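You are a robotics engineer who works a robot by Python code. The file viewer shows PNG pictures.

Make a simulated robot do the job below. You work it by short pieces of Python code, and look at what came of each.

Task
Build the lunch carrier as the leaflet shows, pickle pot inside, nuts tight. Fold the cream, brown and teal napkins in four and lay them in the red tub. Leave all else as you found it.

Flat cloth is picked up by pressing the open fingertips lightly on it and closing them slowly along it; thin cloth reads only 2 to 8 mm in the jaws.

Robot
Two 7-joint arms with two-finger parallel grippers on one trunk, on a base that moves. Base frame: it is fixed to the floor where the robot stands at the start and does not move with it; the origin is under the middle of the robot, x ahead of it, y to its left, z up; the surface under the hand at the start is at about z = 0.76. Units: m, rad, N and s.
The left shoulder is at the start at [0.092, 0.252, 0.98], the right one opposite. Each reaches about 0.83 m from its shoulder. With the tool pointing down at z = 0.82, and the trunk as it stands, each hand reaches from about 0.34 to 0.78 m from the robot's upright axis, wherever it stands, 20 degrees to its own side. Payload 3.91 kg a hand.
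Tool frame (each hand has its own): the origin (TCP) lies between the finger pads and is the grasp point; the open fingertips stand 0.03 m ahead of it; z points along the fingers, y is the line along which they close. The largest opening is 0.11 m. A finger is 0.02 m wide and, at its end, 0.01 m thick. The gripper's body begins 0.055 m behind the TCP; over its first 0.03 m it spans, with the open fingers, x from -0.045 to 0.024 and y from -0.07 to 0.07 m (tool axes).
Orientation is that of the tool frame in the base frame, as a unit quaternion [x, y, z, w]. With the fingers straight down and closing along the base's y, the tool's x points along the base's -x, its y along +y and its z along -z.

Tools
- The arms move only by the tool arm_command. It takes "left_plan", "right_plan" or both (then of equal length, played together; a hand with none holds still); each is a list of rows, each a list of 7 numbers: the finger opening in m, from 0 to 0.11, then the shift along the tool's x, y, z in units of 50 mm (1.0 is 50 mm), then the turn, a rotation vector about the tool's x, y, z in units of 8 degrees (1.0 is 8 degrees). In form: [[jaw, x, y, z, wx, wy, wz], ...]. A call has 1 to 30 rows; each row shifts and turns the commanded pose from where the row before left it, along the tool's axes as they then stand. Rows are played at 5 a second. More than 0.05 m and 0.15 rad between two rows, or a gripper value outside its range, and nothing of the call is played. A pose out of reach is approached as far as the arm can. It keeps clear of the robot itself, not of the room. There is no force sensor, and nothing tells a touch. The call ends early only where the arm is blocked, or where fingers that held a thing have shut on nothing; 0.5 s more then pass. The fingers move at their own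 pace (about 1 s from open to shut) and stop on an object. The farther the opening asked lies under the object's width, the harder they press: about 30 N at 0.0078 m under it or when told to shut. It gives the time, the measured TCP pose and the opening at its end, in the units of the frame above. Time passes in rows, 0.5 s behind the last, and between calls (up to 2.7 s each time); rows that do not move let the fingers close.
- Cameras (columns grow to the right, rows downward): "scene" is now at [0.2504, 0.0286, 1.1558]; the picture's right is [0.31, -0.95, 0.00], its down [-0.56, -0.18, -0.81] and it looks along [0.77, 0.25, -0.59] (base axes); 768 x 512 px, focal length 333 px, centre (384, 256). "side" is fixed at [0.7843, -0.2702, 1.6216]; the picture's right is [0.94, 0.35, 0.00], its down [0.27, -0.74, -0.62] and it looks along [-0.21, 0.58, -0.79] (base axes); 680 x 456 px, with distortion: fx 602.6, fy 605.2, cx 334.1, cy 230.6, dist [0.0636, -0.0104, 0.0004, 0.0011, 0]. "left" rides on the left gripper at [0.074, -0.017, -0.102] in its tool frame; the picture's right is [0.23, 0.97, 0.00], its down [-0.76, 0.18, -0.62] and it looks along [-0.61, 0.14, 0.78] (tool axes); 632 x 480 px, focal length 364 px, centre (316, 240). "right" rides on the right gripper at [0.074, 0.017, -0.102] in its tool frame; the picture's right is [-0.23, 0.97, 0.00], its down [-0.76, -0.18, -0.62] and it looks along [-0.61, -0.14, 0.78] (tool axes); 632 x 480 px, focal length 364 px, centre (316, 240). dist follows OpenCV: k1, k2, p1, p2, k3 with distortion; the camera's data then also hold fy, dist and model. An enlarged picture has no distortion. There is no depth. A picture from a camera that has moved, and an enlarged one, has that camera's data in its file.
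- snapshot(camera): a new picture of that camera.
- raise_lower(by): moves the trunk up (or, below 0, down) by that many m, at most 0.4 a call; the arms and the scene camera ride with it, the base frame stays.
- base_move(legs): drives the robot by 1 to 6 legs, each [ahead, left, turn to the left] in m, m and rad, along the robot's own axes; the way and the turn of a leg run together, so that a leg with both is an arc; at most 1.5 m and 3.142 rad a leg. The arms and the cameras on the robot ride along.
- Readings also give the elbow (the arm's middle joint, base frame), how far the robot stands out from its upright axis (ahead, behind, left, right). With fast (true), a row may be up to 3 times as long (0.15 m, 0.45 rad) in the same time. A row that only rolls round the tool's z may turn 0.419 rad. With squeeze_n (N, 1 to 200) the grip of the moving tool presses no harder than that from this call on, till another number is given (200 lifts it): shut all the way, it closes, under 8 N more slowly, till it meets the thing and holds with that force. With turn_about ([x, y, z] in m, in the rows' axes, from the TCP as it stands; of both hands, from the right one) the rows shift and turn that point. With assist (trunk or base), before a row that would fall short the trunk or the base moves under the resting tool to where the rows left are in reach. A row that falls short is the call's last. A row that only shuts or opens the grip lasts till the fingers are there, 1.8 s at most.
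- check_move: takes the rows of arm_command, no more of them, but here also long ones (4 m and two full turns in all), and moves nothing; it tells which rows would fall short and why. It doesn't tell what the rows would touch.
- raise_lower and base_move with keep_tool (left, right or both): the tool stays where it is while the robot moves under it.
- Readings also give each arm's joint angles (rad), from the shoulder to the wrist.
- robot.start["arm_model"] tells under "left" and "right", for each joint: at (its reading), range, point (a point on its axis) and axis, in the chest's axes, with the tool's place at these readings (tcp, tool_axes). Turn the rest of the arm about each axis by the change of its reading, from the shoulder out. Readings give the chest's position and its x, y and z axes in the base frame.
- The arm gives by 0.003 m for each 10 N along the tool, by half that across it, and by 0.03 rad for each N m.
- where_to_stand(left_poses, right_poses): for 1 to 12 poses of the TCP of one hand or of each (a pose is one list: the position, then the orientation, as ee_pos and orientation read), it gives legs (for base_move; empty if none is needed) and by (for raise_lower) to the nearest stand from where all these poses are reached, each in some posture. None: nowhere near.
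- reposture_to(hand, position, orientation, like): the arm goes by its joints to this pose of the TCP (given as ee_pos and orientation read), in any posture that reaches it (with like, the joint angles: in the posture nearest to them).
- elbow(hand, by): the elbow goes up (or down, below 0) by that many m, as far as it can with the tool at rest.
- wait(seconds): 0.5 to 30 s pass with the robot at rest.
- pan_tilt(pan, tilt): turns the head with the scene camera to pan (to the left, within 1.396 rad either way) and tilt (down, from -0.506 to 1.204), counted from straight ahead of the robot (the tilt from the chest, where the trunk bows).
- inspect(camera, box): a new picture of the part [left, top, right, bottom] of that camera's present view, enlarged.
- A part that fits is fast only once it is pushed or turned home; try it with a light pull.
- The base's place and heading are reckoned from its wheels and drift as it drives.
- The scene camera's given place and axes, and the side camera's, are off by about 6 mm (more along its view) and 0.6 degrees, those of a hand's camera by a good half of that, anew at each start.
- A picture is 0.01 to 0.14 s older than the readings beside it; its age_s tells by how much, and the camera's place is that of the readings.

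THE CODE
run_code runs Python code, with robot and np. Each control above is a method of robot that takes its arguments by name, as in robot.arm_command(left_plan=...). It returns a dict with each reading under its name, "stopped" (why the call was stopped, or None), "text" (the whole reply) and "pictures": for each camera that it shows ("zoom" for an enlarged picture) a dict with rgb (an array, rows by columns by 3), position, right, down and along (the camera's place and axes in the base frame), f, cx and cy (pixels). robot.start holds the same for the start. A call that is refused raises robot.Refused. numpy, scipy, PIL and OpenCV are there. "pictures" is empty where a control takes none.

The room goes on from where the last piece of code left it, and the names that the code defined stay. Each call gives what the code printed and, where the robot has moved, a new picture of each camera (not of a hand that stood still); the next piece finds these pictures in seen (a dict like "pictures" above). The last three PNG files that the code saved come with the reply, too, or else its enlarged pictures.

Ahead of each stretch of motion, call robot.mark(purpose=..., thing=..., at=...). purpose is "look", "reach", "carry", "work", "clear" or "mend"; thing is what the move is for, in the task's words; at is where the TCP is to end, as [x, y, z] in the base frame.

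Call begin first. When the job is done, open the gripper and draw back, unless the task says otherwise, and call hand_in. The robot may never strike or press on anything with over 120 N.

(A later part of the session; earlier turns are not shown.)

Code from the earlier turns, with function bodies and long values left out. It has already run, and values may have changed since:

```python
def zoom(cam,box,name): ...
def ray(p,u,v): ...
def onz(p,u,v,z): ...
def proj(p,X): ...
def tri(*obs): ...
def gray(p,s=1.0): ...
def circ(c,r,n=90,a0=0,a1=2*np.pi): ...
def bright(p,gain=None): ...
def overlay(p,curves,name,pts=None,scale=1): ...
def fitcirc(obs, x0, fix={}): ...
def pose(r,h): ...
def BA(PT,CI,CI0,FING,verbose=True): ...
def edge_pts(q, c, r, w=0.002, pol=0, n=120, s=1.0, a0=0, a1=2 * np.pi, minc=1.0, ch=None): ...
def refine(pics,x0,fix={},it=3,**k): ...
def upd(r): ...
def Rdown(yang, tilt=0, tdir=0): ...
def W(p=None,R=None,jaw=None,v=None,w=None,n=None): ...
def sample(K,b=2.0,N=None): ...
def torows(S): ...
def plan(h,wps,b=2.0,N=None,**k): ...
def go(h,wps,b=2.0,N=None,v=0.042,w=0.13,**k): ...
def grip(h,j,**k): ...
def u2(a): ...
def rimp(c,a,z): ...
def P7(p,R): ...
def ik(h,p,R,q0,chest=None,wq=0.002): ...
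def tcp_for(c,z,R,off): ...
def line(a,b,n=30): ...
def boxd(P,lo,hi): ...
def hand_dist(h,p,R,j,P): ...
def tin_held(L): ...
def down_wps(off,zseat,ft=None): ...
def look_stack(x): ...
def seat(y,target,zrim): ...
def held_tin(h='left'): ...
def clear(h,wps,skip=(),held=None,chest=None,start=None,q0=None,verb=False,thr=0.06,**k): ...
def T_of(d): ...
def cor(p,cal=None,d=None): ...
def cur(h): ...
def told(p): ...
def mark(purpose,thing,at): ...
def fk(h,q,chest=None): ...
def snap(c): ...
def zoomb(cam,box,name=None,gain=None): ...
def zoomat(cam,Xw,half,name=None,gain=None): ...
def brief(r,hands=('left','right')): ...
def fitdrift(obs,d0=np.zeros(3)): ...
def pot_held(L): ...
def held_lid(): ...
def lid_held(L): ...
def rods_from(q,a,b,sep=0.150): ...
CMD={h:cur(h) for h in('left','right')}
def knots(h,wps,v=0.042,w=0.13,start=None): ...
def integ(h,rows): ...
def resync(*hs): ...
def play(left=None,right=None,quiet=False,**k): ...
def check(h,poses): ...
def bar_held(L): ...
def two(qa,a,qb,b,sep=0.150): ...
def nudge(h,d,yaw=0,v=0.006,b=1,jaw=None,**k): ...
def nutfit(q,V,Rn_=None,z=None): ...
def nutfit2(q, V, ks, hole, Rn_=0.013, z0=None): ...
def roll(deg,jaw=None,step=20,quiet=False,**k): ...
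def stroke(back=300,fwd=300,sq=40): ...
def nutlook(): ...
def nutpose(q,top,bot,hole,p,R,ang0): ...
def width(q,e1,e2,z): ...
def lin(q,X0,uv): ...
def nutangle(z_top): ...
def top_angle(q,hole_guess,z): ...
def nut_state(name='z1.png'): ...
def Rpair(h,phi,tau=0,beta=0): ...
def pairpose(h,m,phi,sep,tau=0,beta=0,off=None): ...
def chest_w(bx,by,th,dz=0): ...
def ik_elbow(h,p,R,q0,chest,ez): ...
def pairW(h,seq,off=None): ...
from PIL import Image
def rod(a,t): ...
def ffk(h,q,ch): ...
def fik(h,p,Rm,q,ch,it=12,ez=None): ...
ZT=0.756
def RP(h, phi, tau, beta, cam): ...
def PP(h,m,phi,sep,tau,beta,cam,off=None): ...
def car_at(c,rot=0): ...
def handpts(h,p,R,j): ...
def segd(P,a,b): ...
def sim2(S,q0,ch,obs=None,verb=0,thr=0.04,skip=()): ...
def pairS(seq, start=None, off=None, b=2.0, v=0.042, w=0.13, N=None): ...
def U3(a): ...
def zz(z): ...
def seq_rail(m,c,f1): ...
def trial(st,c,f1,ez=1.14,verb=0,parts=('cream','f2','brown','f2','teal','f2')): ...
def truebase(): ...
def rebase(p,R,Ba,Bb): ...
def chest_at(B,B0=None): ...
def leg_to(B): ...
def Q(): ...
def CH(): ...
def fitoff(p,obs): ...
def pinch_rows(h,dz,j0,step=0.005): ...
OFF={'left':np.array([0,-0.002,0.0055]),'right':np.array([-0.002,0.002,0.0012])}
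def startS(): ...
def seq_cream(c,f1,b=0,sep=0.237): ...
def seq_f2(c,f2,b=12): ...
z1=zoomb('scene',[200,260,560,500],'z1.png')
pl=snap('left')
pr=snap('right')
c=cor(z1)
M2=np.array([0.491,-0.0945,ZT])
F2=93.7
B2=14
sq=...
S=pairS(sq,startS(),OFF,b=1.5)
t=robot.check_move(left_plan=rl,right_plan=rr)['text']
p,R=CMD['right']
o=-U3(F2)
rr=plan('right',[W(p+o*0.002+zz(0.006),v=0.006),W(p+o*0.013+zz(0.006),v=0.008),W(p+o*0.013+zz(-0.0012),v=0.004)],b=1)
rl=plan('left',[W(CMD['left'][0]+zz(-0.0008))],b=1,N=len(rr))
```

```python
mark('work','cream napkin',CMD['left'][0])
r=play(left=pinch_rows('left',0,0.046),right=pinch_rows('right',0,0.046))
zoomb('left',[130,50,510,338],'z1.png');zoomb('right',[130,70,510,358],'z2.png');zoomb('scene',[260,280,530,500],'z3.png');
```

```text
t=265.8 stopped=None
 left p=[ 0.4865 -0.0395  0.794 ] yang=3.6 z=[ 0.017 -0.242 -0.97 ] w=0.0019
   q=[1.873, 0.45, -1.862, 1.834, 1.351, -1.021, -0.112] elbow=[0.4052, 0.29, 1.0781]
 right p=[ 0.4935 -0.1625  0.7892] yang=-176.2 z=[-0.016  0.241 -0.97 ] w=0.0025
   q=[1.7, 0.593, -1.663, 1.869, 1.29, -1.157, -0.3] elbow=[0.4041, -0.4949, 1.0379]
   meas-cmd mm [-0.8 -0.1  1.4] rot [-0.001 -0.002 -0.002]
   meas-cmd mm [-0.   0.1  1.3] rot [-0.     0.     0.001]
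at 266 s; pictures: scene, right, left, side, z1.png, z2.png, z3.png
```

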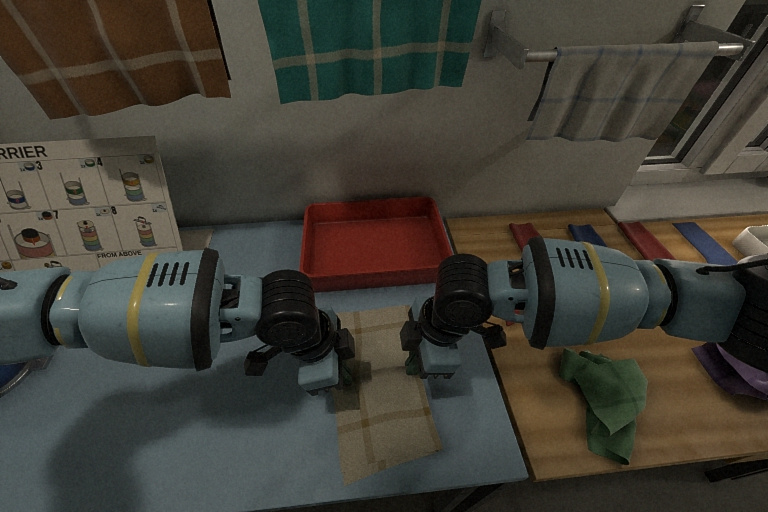

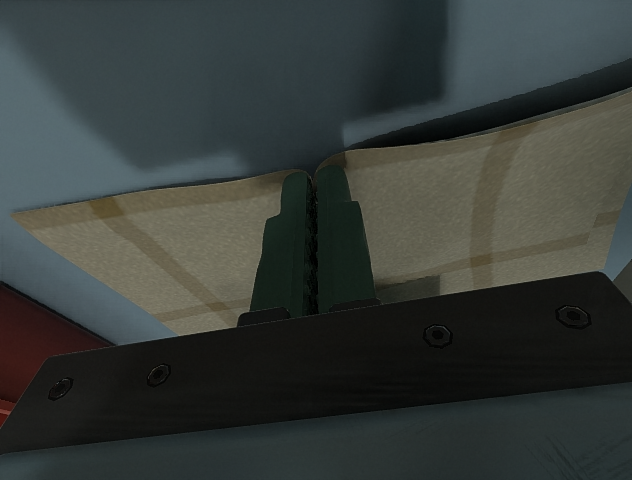

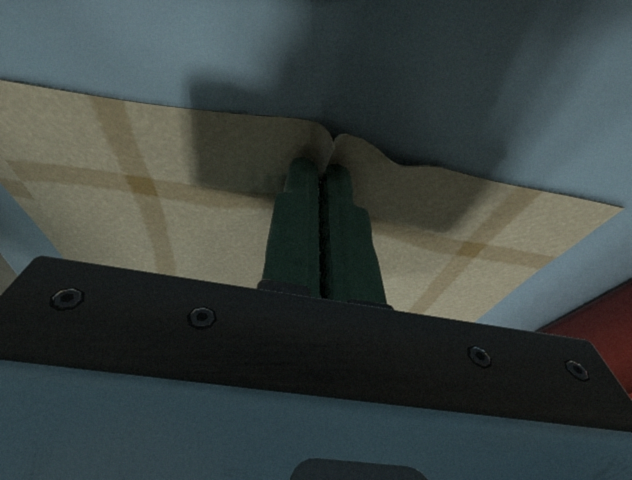

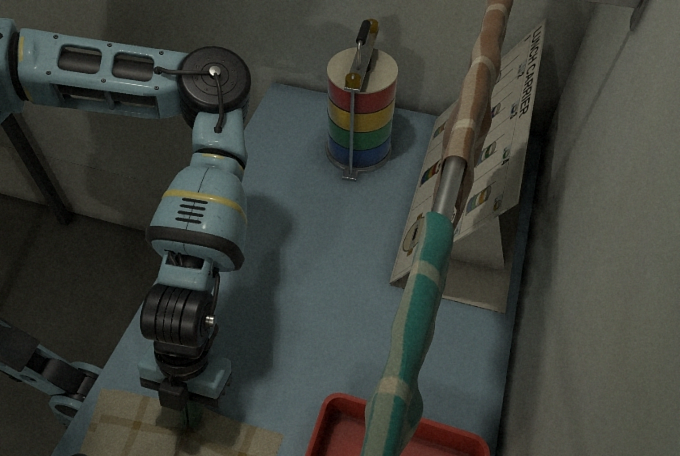

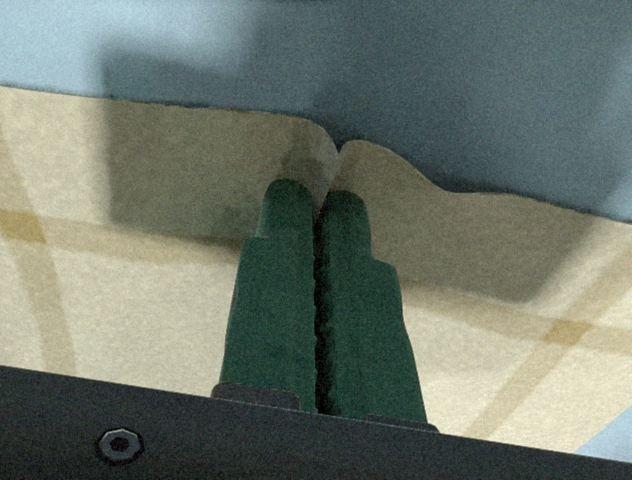

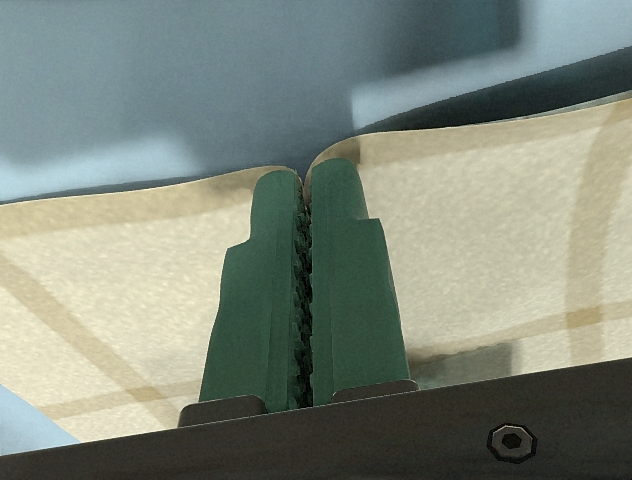

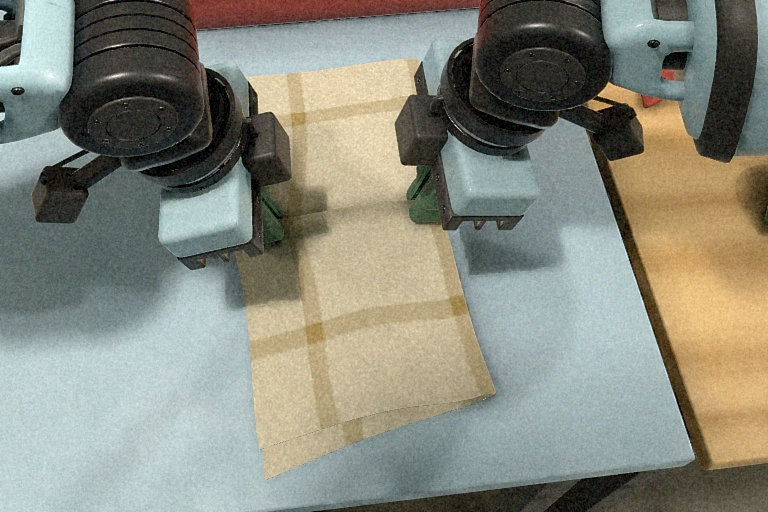

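```python
z3=zoomb('scene',[260,280,530,500]);c=cor(z3);print(z3['rgb'].shape)
for nm,uv in dict(botNL=(265,479),topNL=(259,448),NR=(495,393),far1=(293,73),FR=(415,59)).items(): print(nm,np.round(onz(c,*uv,0.7585),4))
zoomb('left',[270,100,450,236],'z1.png');zoomb('left',[432,140,632,340],'z2.png');zoomb('side',[130,370,310,456],'z3.png');
```

```text
(512, 768, 3)
botNL [ 0.3347 -0.0476  0.7585]
topNL [ 0.3506 -0.0436  0.7585]
NR [ 0.372  -0.1914  0.7585]
far1 [ 0.6197 -0.0634  0.7585]
FR [ 0.6279 -0.1677  0.7585]
at 266 s; pictures: z1.png, z2.png, z3.png
```

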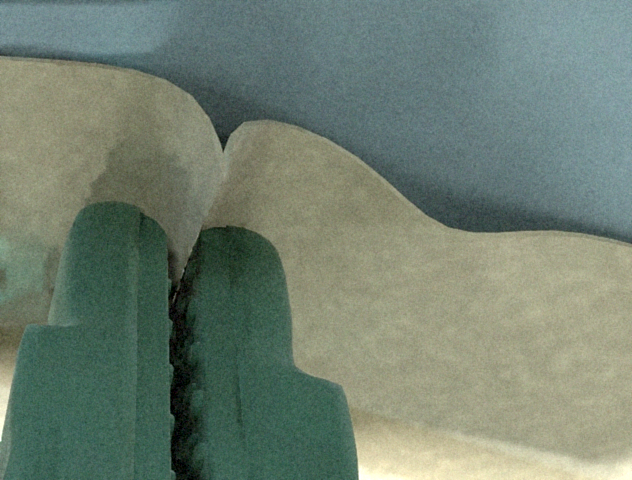

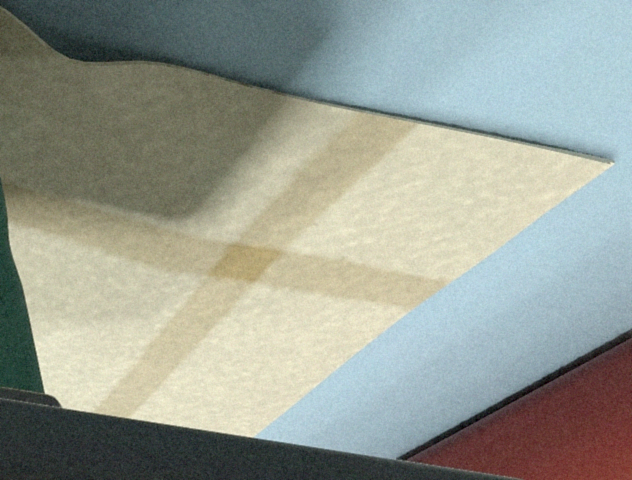

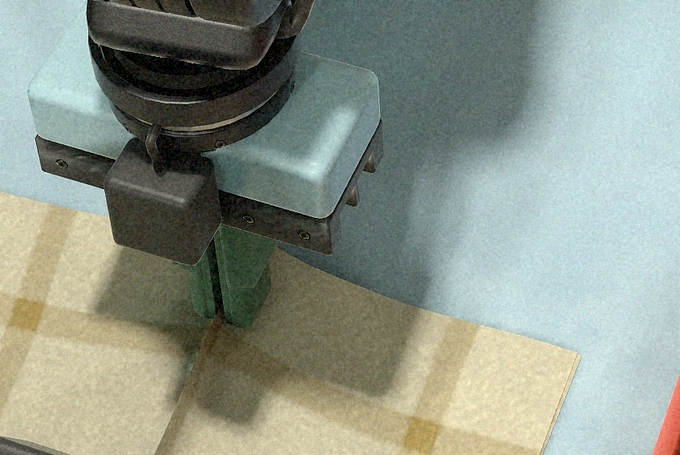

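```python
mark('work','cream napkin',CMD['left'][0]+zz(.04))
r=play(left=plan('left',[W(CMD['left'][0]+zz(.04),v=.012)],N=5),right=plan('right',[W(CMD['right'][0]+zz(.04),v=.012)],N=5))
zoomb('left',[130,20,510,308],'z1.png');zoomb('right',[130,40,510,328],'z2.png');zoomb('scene',[260,280,530,500],'z3.png');
```

```text
t=267.3 stopped=None
 left p=[ 0.4862 -0.0393  0.8327] yang=3.6 z=[ 0.016 -0.241 -0.97 ] w=0.0019
   q=[1.951, 0.468, -1.833, 1.89, 1.419, -1.066, -0.098] elbow=[0.4069, 0.2951, 1.1011]
 right p=[ 0.4937 -0.1625  0.8279] yang=-176.2 z=[-0.016  0.241 -0.97 ] w=0.0024
   q=[1.777, 0.611, -1.639, 1.927, 1.358, -1.208, -0.274] elbow=[0.4091, -0.5, 1.059]
   meas-cmd mm [-1.1  0.1  0.1] rot [ 0.    -0.001 -0.002]
   meas-cmd mm [ 0.2  0.1 -0. ] rot [-0.     0.     0.001]
at 267 s; pictures: scene, right, left, side, z1.png, z2.png, z3.png
```

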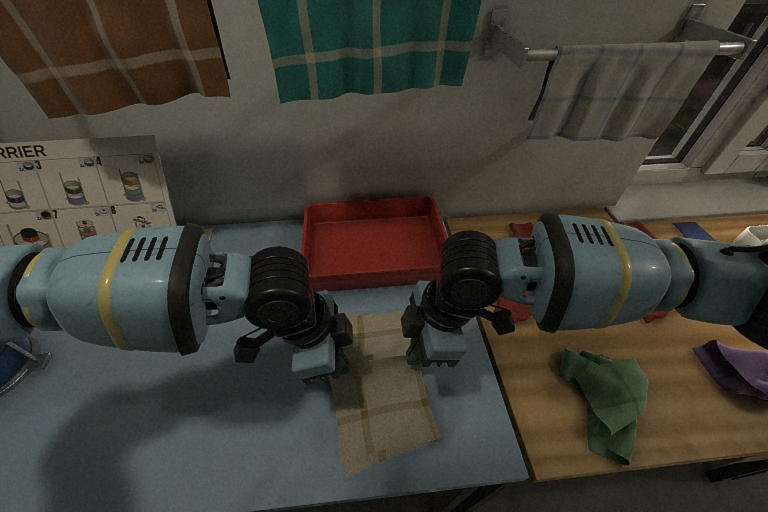

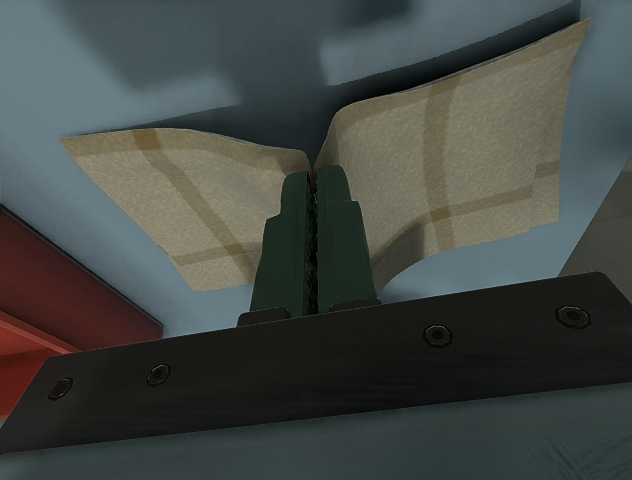

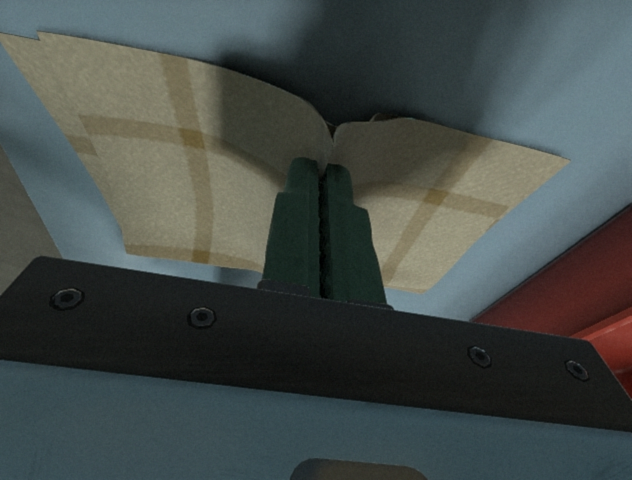

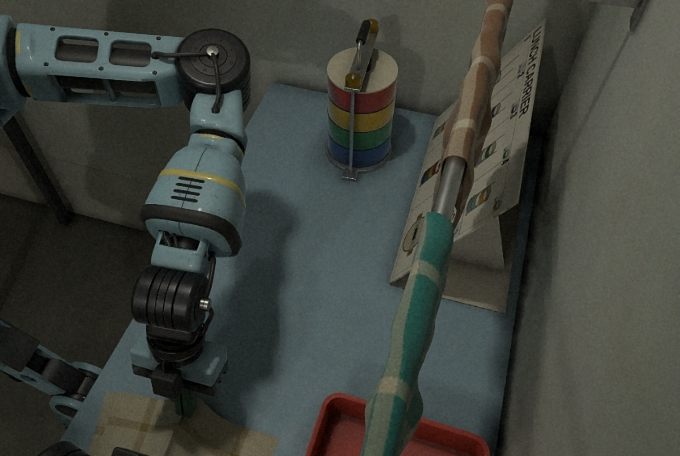

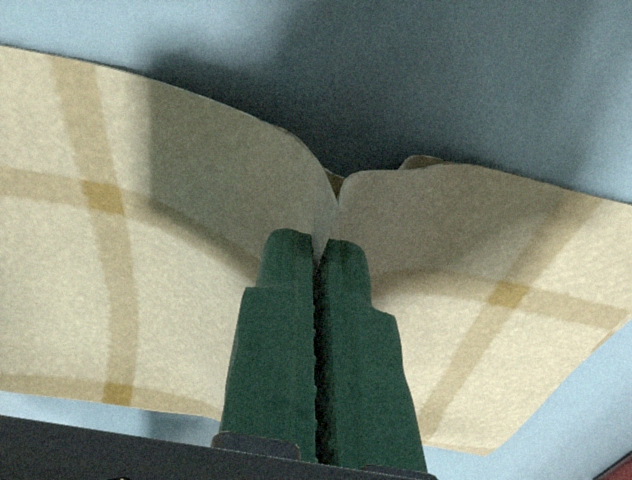

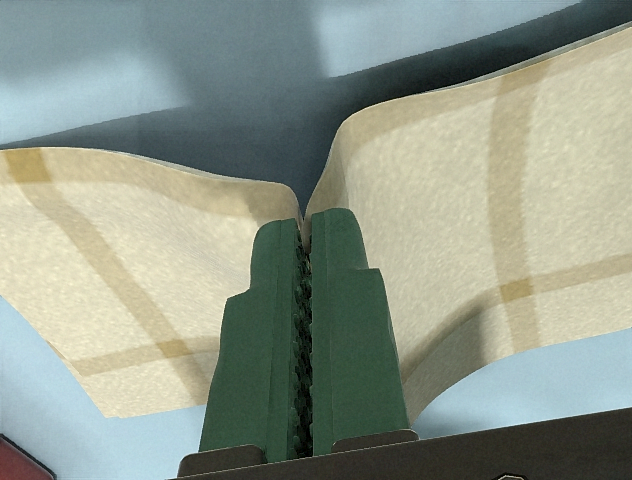

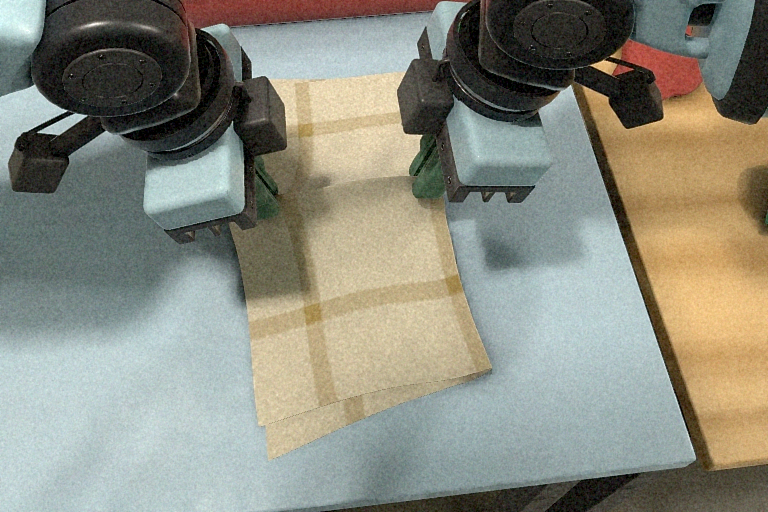

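```python
zoomb('left',[290,85,430,191],'z1.png',gain=None);zoomb('side',[120,370,260,456],'z2.png');
```

```text
at 267 s; pictures: z1.png, z2.png
```

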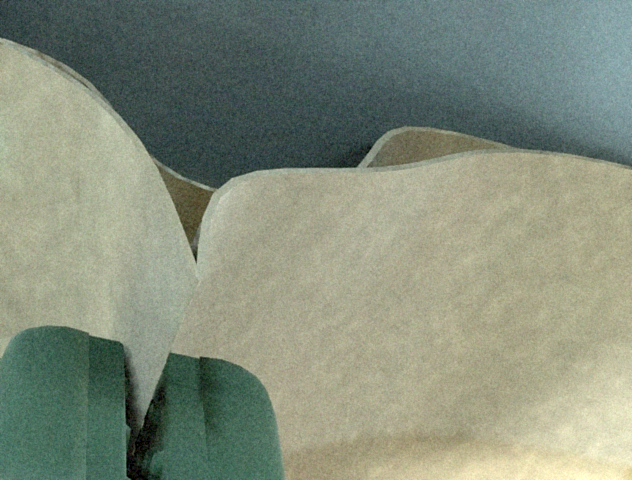

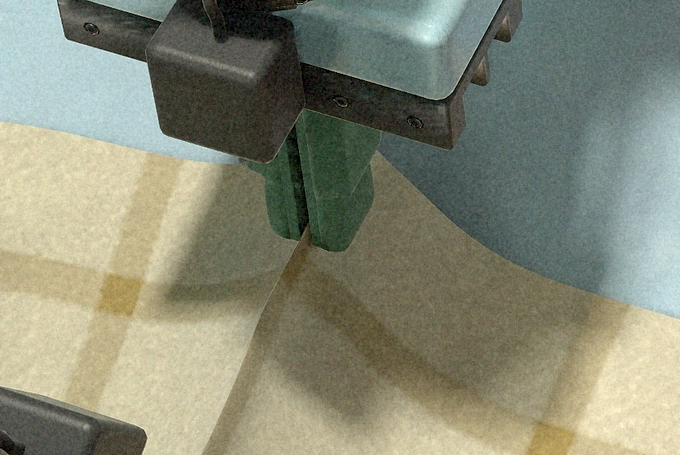

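```python
mark('mend','cream napkin',CMD['left'][0])
r=play(left=[[0.03,0,0,0,0,0,0],[0.06,0,0,0,0,0,0]])
zoomb('left',[130,20,510,308],'z1.png');zoomb('side',[70,340,290,456],'z2.png');zoomb('scene',[260,280,530,500],'z3.png');
```

```text
t=268.2 stopped=None
 left p=[ 0.4864 -0.0393  0.833 ] yang=3.6 z=[ 0.016 -0.241 -0.97 ] w=0.0598
   q=[1.951, 0.468, -1.833, 1.89, 1.421, -1.066, -0.098] elbow=[0.4069, 0.2951, 1.1011]
   meas-cmd mm [-0.9  0.1  0.4] rot [ 0.    -0.001 -0.002]
at 268 s; pictures: scene, left, side, z1.png, z2.png, z3.png
```

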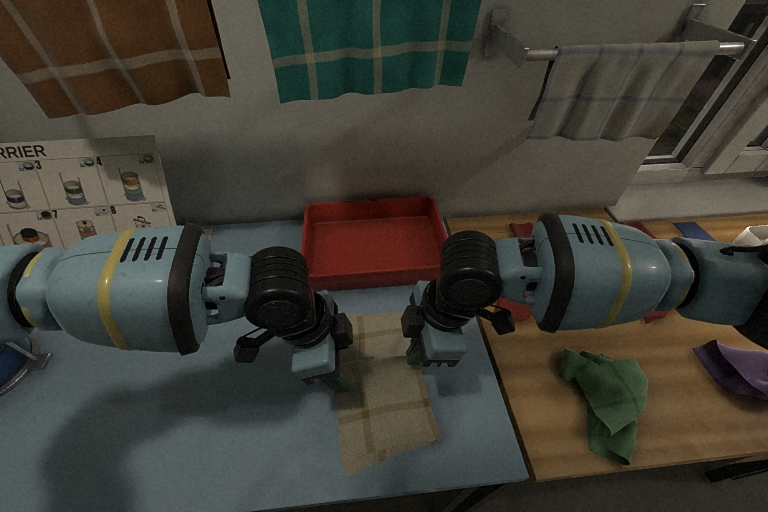

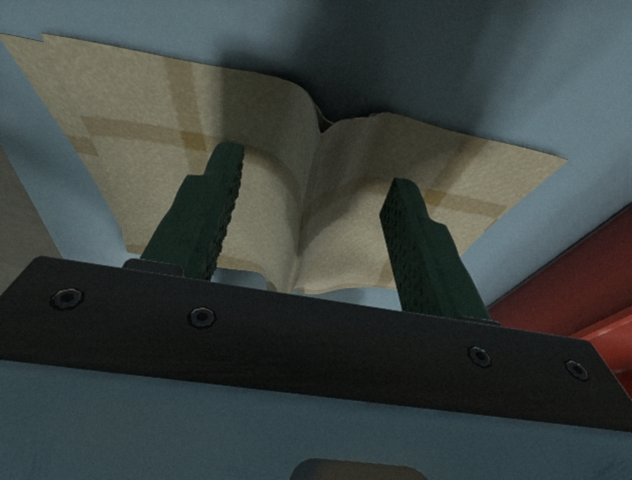

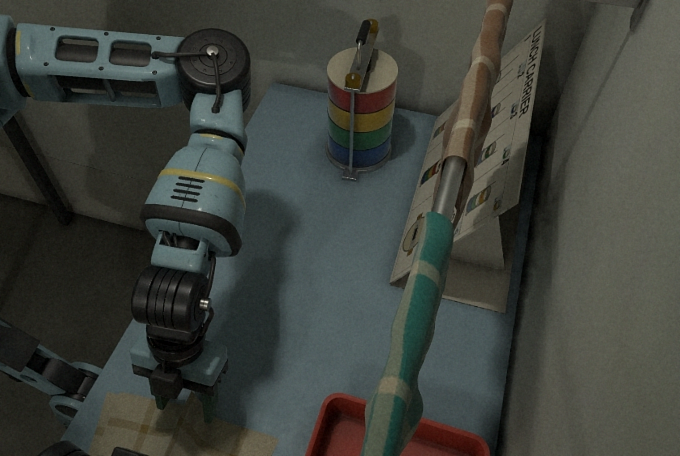

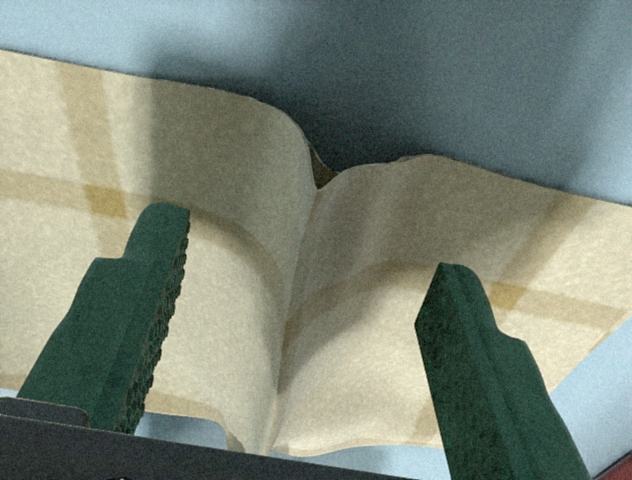

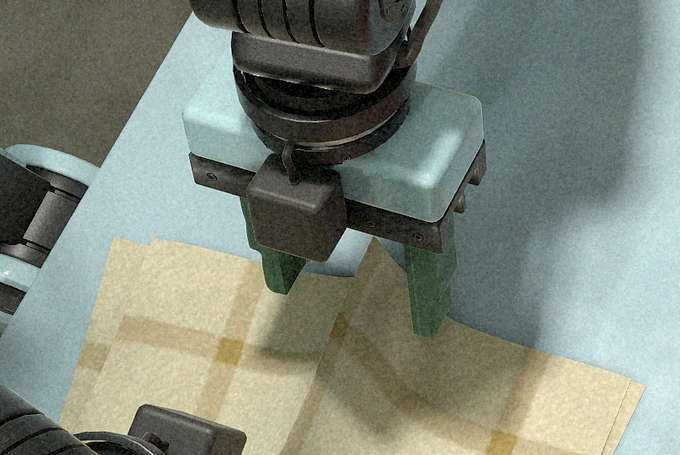

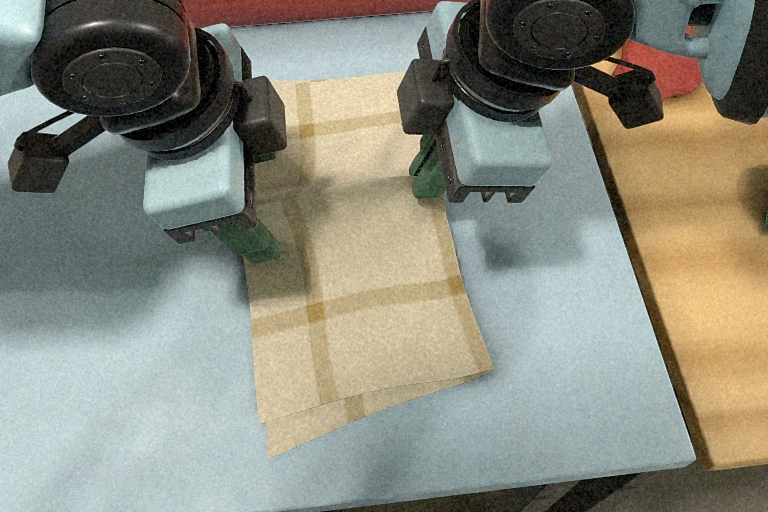

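```python
a=zoomb('left',[130,20,510,308]);b=zoomb('side',[70,340,290,456]);s3=zoomb('scene',[260,280,530,500])
print('top apex at edge',tri((cor(a),320,190),(cor(b),374,237)))
print('stripe crossing on ridge',tri((cor(a),291,327),(cor(b),342,326)))
print('tips',np.round(CMD['left'][0]+CMD['left'][1].apply([0,0,.03])-OFF['left'],4),np.round(CMD['right'][0]+CMD['right'][1].apply([0,0,.03])-OFF['right'],4))
for nm,(u,v) in dict(botNL=(113,238),topNL=(155,239),topFL=(629,375),botFL=(645,385)).items(): print(nm,np.round(onz(cor(b),u,v,.758),4))
zoomb('left',[280,80,420,186],'z1.png');
```

```text
top apex at edge (array([ 0.4821, -0.023 ,  0.8072]), [0.0004, 0.0004])
stripe crossing on ridge (array([ 0.4881, -0.065 ,  0.8083]), [0.0014, 0.0014])
tips [ 0.4878 -0.0446  0.798 ] [ 0.4951 -0.1574  0.7976]
botNL [ 0.3466 -0.0513  0.758 ]
topNL [ 0.3658 -0.0448  0.758 ]
topFL [ 0.6061 -0.0262  0.758 ]
botFL [ 0.6148 -0.0278  0.758 ]
at 268 s; pictures: z1.png
```

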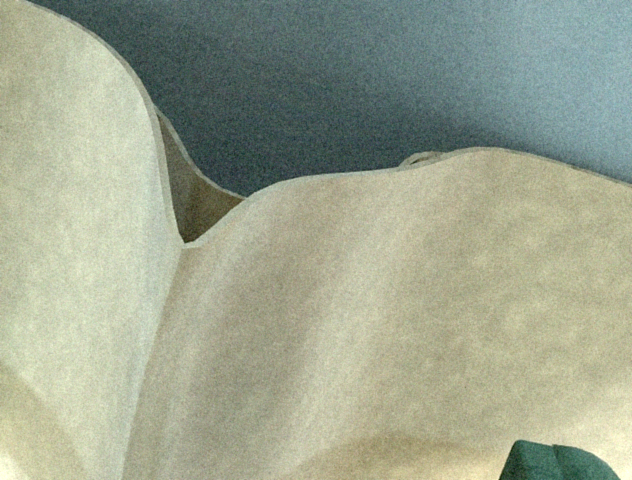

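```python
p,R=CMD['left'];t=p+[0.001,-0.004,-0.024]
mark('mend','cream napkin',t)
rl=plan('left',[W(t,v=.012)],b=1)+[[j,0,0,0,0,0,0] for j in(.048,.036,.024,.014,0)]
r=play(left=rl)
zoomb('left',[130,20,510,308],'z1.png');zoomb('side',[70,340,290,456],'z2.png');zoomb('scene',[260,280,530,500],'z3.png');
```

```text
t=271.5 stopped=None
 left p=[ 0.4872 -0.0436  0.8095] yang=3.6 z=[ 0.016 -0.241 -0.97 ] w=0.0027
   q=[1.906, 0.445, -1.85, 1.852, 1.379, -1.04, -0.101] elbow=[0.408, 0.2891, 1.087]
   meas-cmd mm [-1.1 -0.2  0.9] rot [ 0.    -0.001 -0.002]
at 272 s; pictures: scene, left, side, z1.png, z2.png, z3.png
```

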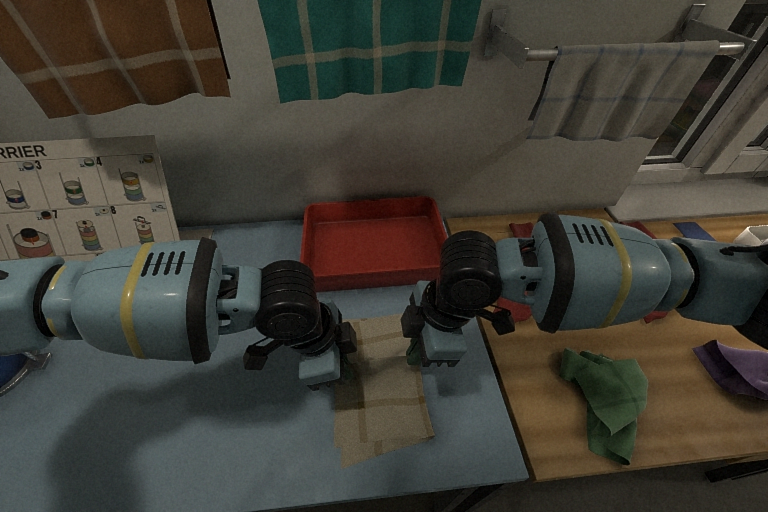

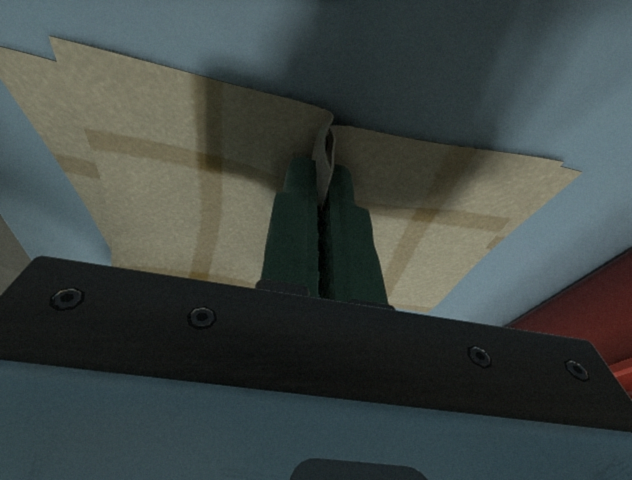

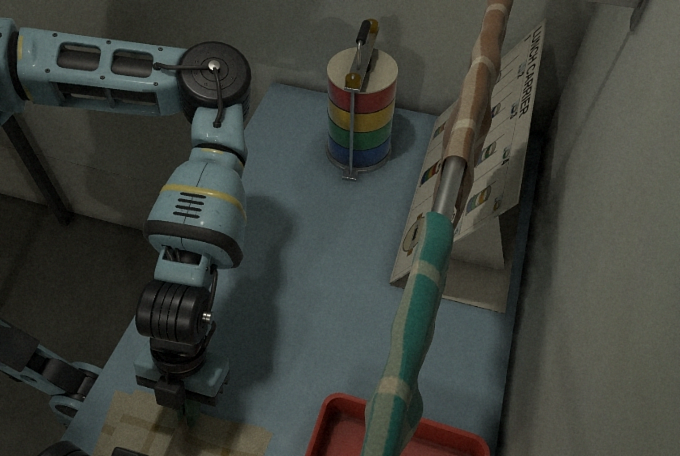

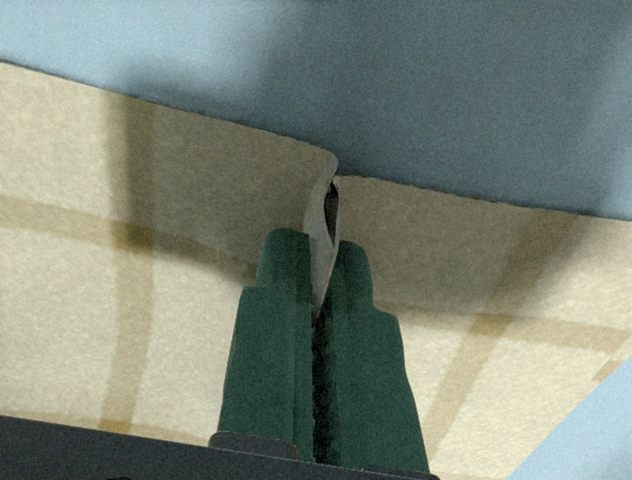

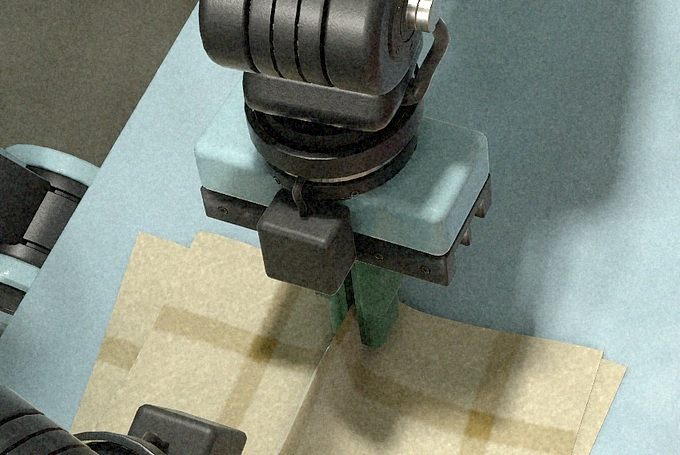

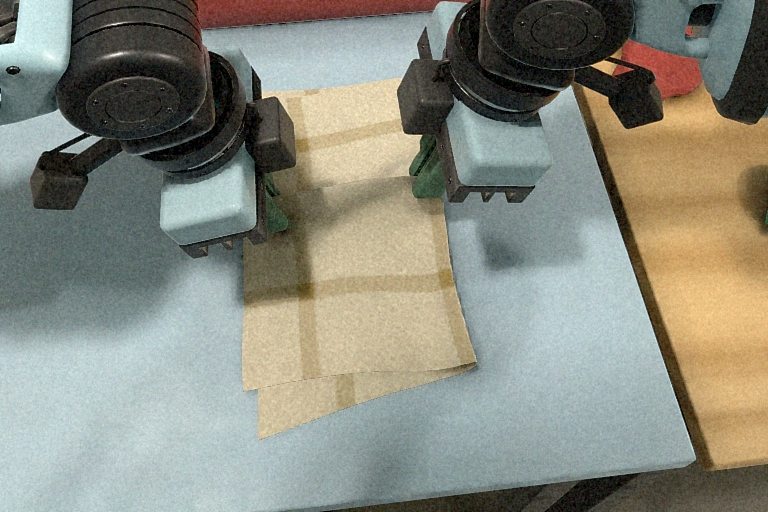

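```python
b=zoomb('side',[70,340,290,456])
for nm,(u,v) in dict(botNL=(138,233),topNL=(199,232),topFL=(602,350),botFL=(627,366)).items(): print(nm,np.round(onz(cor(b),u,v,.758),4))
s3=zoomb('scene',[260,280,530,500])
for nm,(u,v) in dict(botNL=(259,439),topNL=(244,390),NR=(477,364)).items(): print(nm,np.round(onz(cor(s3),u,v,.758),4))
Image.fromarray(bright(snap('left'))).resize((1264,960),Image.LANCZOS).save('z1.png')
```

```text
botNL [ 0.3565 -0.045   0.758 ]
topNL [ 0.3838 -0.0344  0.758 ]
topFL [ 0.5897 -0.0198  0.758 ]
botFL [ 0.6035 -0.0227  0.758 ]
botNL [ 0.3559 -0.0435  0.758 ]
topNL [ 0.3831 -0.0332  0.758 ]
NR [ 0.3897 -0.1826  0.758 ]
at 272 s; pictures: z1.png
```

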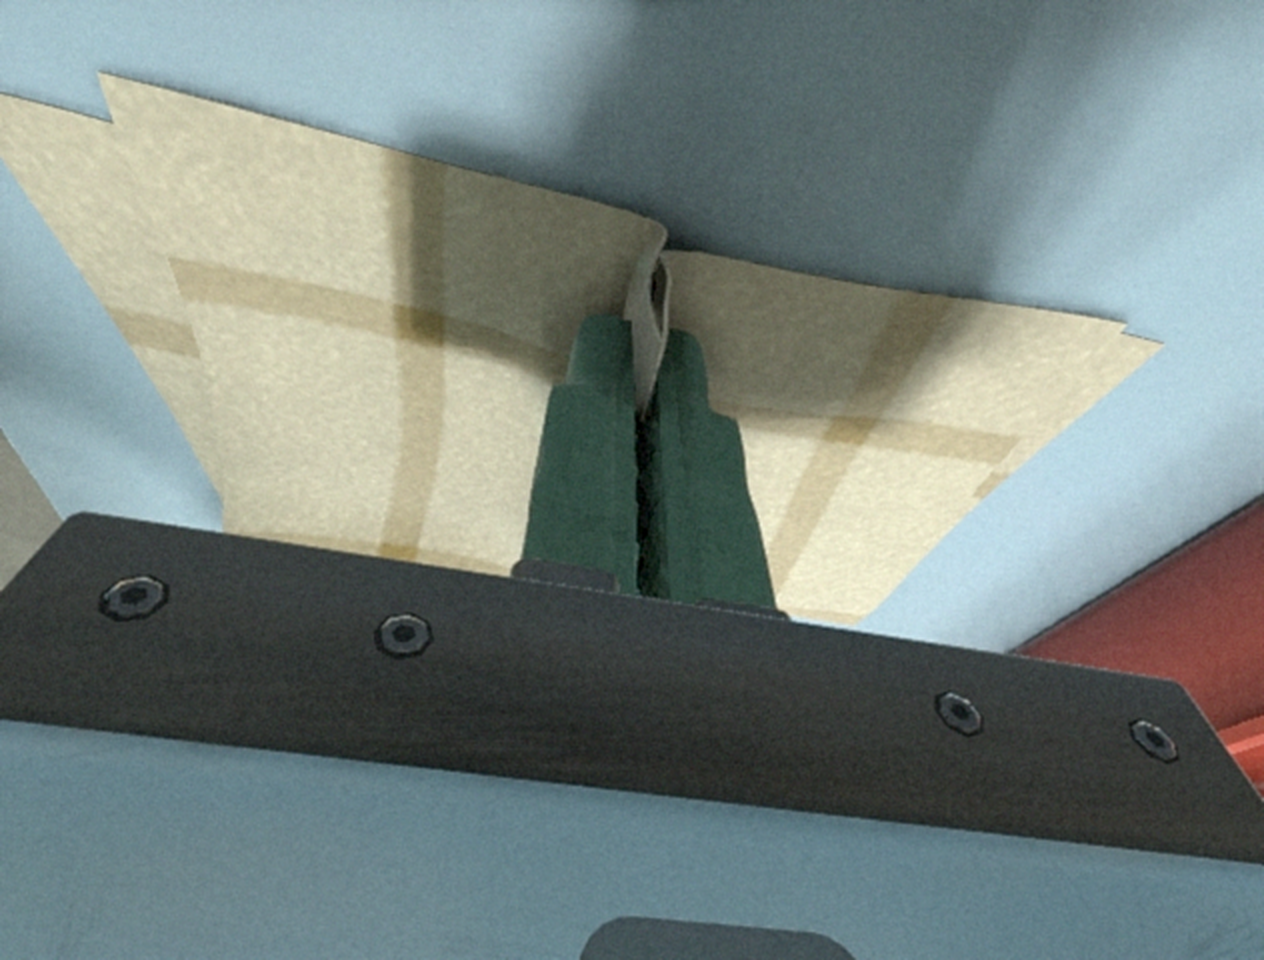

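```python
p,R=CMD['left'];t=np.array([p[0]-0.001,p[1],0.7928])
mark('mend','cream napkin',t)
rl=plan('left',[W(jaw=0.054,n=3),W(t+zz(.005),v=.008),W(t,v=.003)],b=1)
r=play(left=rl)
b=zoomb('side',[70,340,290,456],'z2.png');zoomb('left',[130,20,510,308],'z1.png');
```

```text
t=274.1 stopped=None
 left p=[ 0.4866 -0.0437  0.7946] yang=3.6 z=[ 0.019 -0.244 -0.97 ] w=0.0537
   q=[1.878, 0.44, -1.861, 1.833, 1.351, -1.023, -0.105] elbow=[0.4071, 0.287, 1.077]
   meas-cmd mm [-0.7 -0.3  1.8] rot [-0.002 -0.004 -0.002]
at 274 s; pictures: scene, left, side, z2.png, z1.png
```

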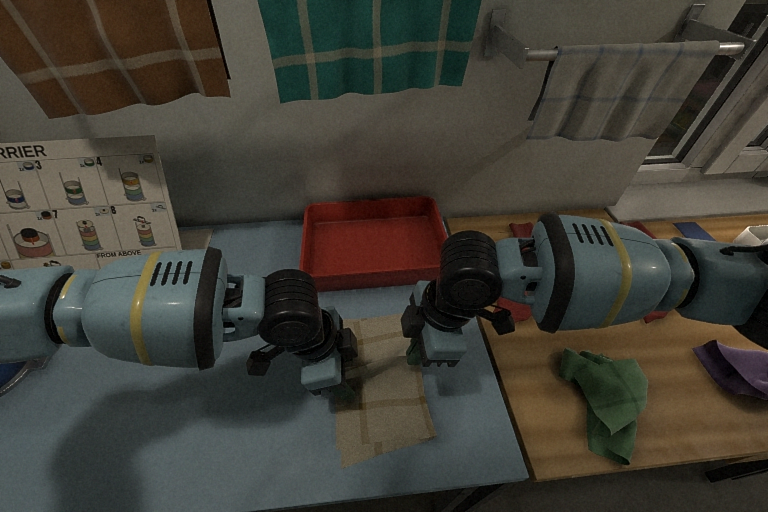

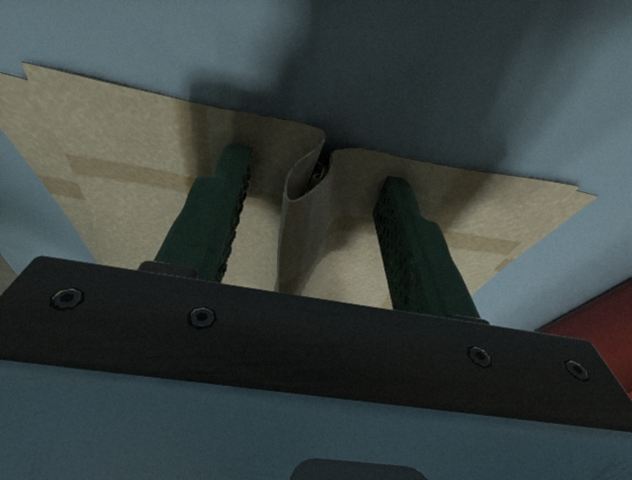

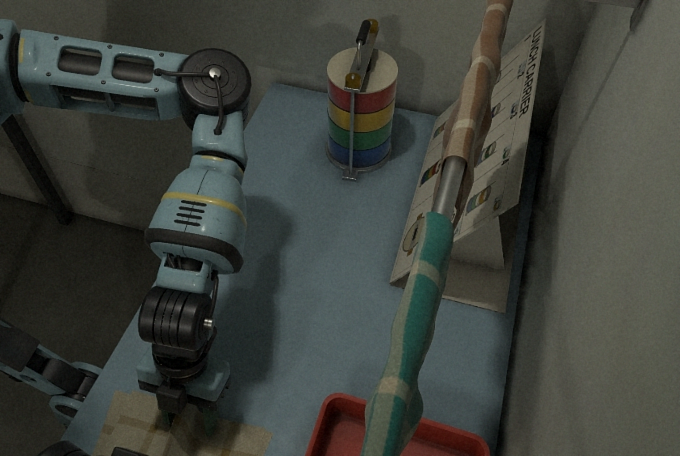

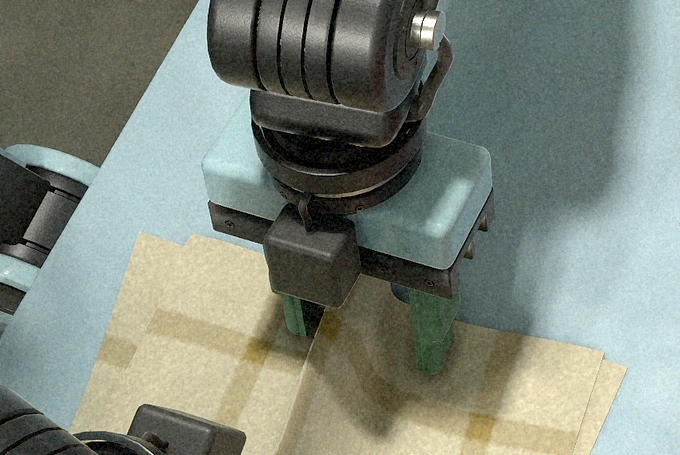

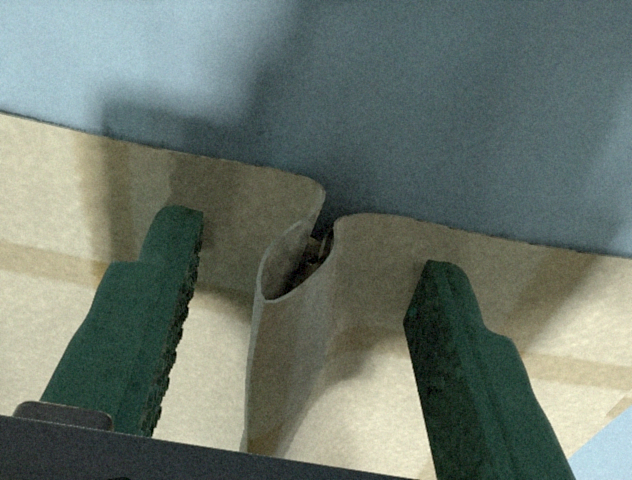

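```python
p,R=CMD['left'];t=p-0.004*U3(F2-90)
mark('mend','cream napkin',t)
r=go('left',[W(t,jaw=0.084,n=5)],b=1)
b=zoomb('side',[70,340,290,456],'z2.png');zoomb('left',[100,20,540,354],'z1.png');
```

```text
t=275.6 stopped=None
 left p=[ 0.4824 -0.0439  0.7943] yang=3.5 z=[ 0.02  -0.245 -0.969] w=0.0844
   q=[1.876, 0.442, -1.862, 1.848, 1.337, -1.023, -0.087] elbow=[0.4061, 0.2869, 1.0769]
   meas-cmd mm [-0.9 -0.3  1.5] rot [-0.004 -0.005 -0.004]
at 276 s; pictures: scene, left, side, z2.png, z1.png
```

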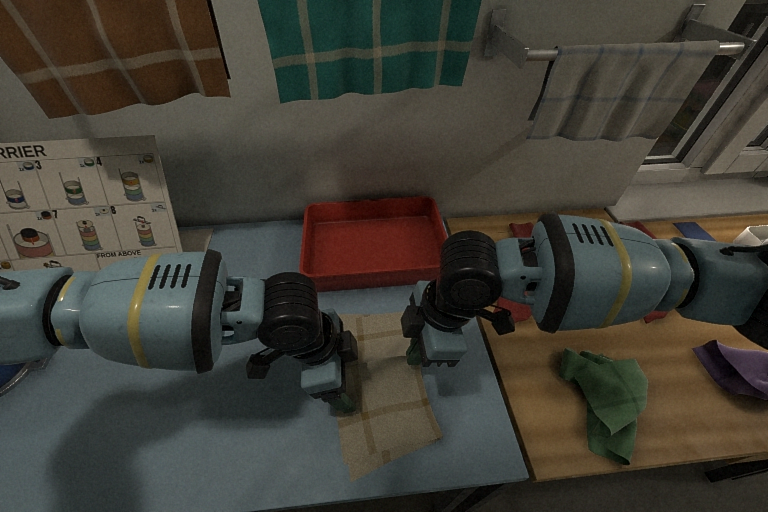

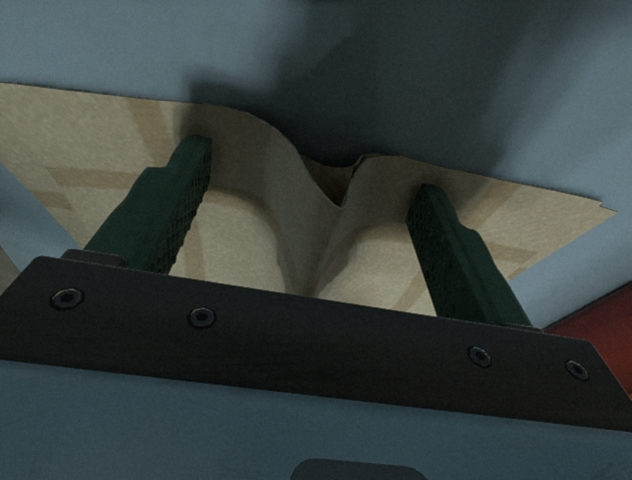

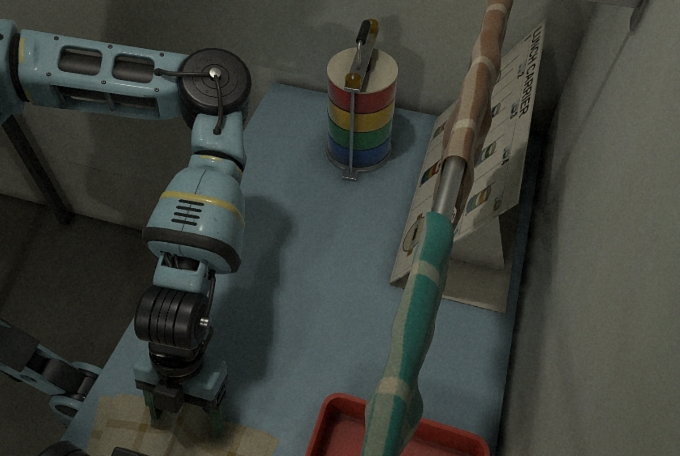

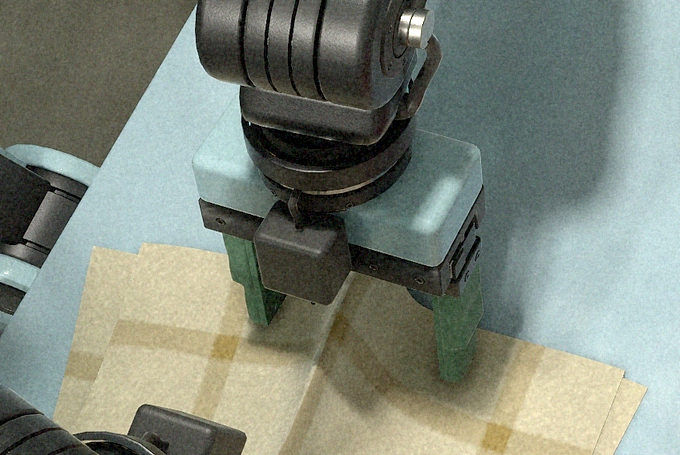

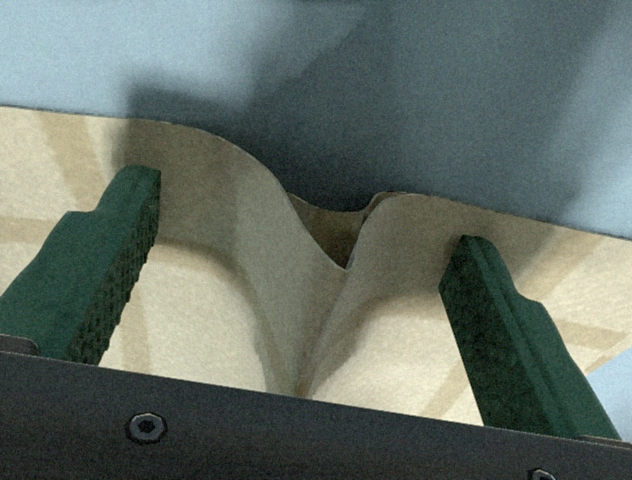

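```python
pl_,_=CMD['left'];pr_,_=CMD['right']
mark('mend','cream napkin',pr_+zz(.04))
rl=plan('left',[W(pl_+[0.004,0,0.012],v=.008),W(pl_+[0.004,-0.003,0.04],v=.008)],N=7)
rr=plan('right',[W(n=1),W(pr_+zz(.04),v=.009)],N=7)
r=play(left=rl,right=rr)
b=zoomb('side',[70,340,290,456],'z2.png');a=zoomb('left',[100,20,540,354],'z1.png');s3=zoomb('scene',[260,280,530,500],'z3.png')
```

```text
t=277.3 stopped=None
 left p=[ 0.486  -0.0464  0.8337] yang=3.6 z=[ 0.019 -0.244 -0.97 ] w=0.0844
   q=[1.95, 0.45, -1.829, 1.883, 1.415, -1.068, -0.087] elbow=[0.409, 0.2901, 1.1009]
 right p=[ 0.4939 -0.1628  0.8677] yang=-176.4 z=[-0.016  0.241 -0.97 ] w=0.0024
   q=[1.833, 0.623, -1.588, 1.967, 1.426, -1.272, -0.257] elbow=[0.4111, -0.5031, 1.0769]
   meas-cmd mm [-1.3  0.3  0.9] rot [-0.002 -0.004 -0.002]
   meas-cmd mm [ 0.4 -0.2 -0.2] rot [-0.     0.001 -0.002]
at 278 s; pictures: scene, right, left, side, z2.png, z1.png, z3.png
```

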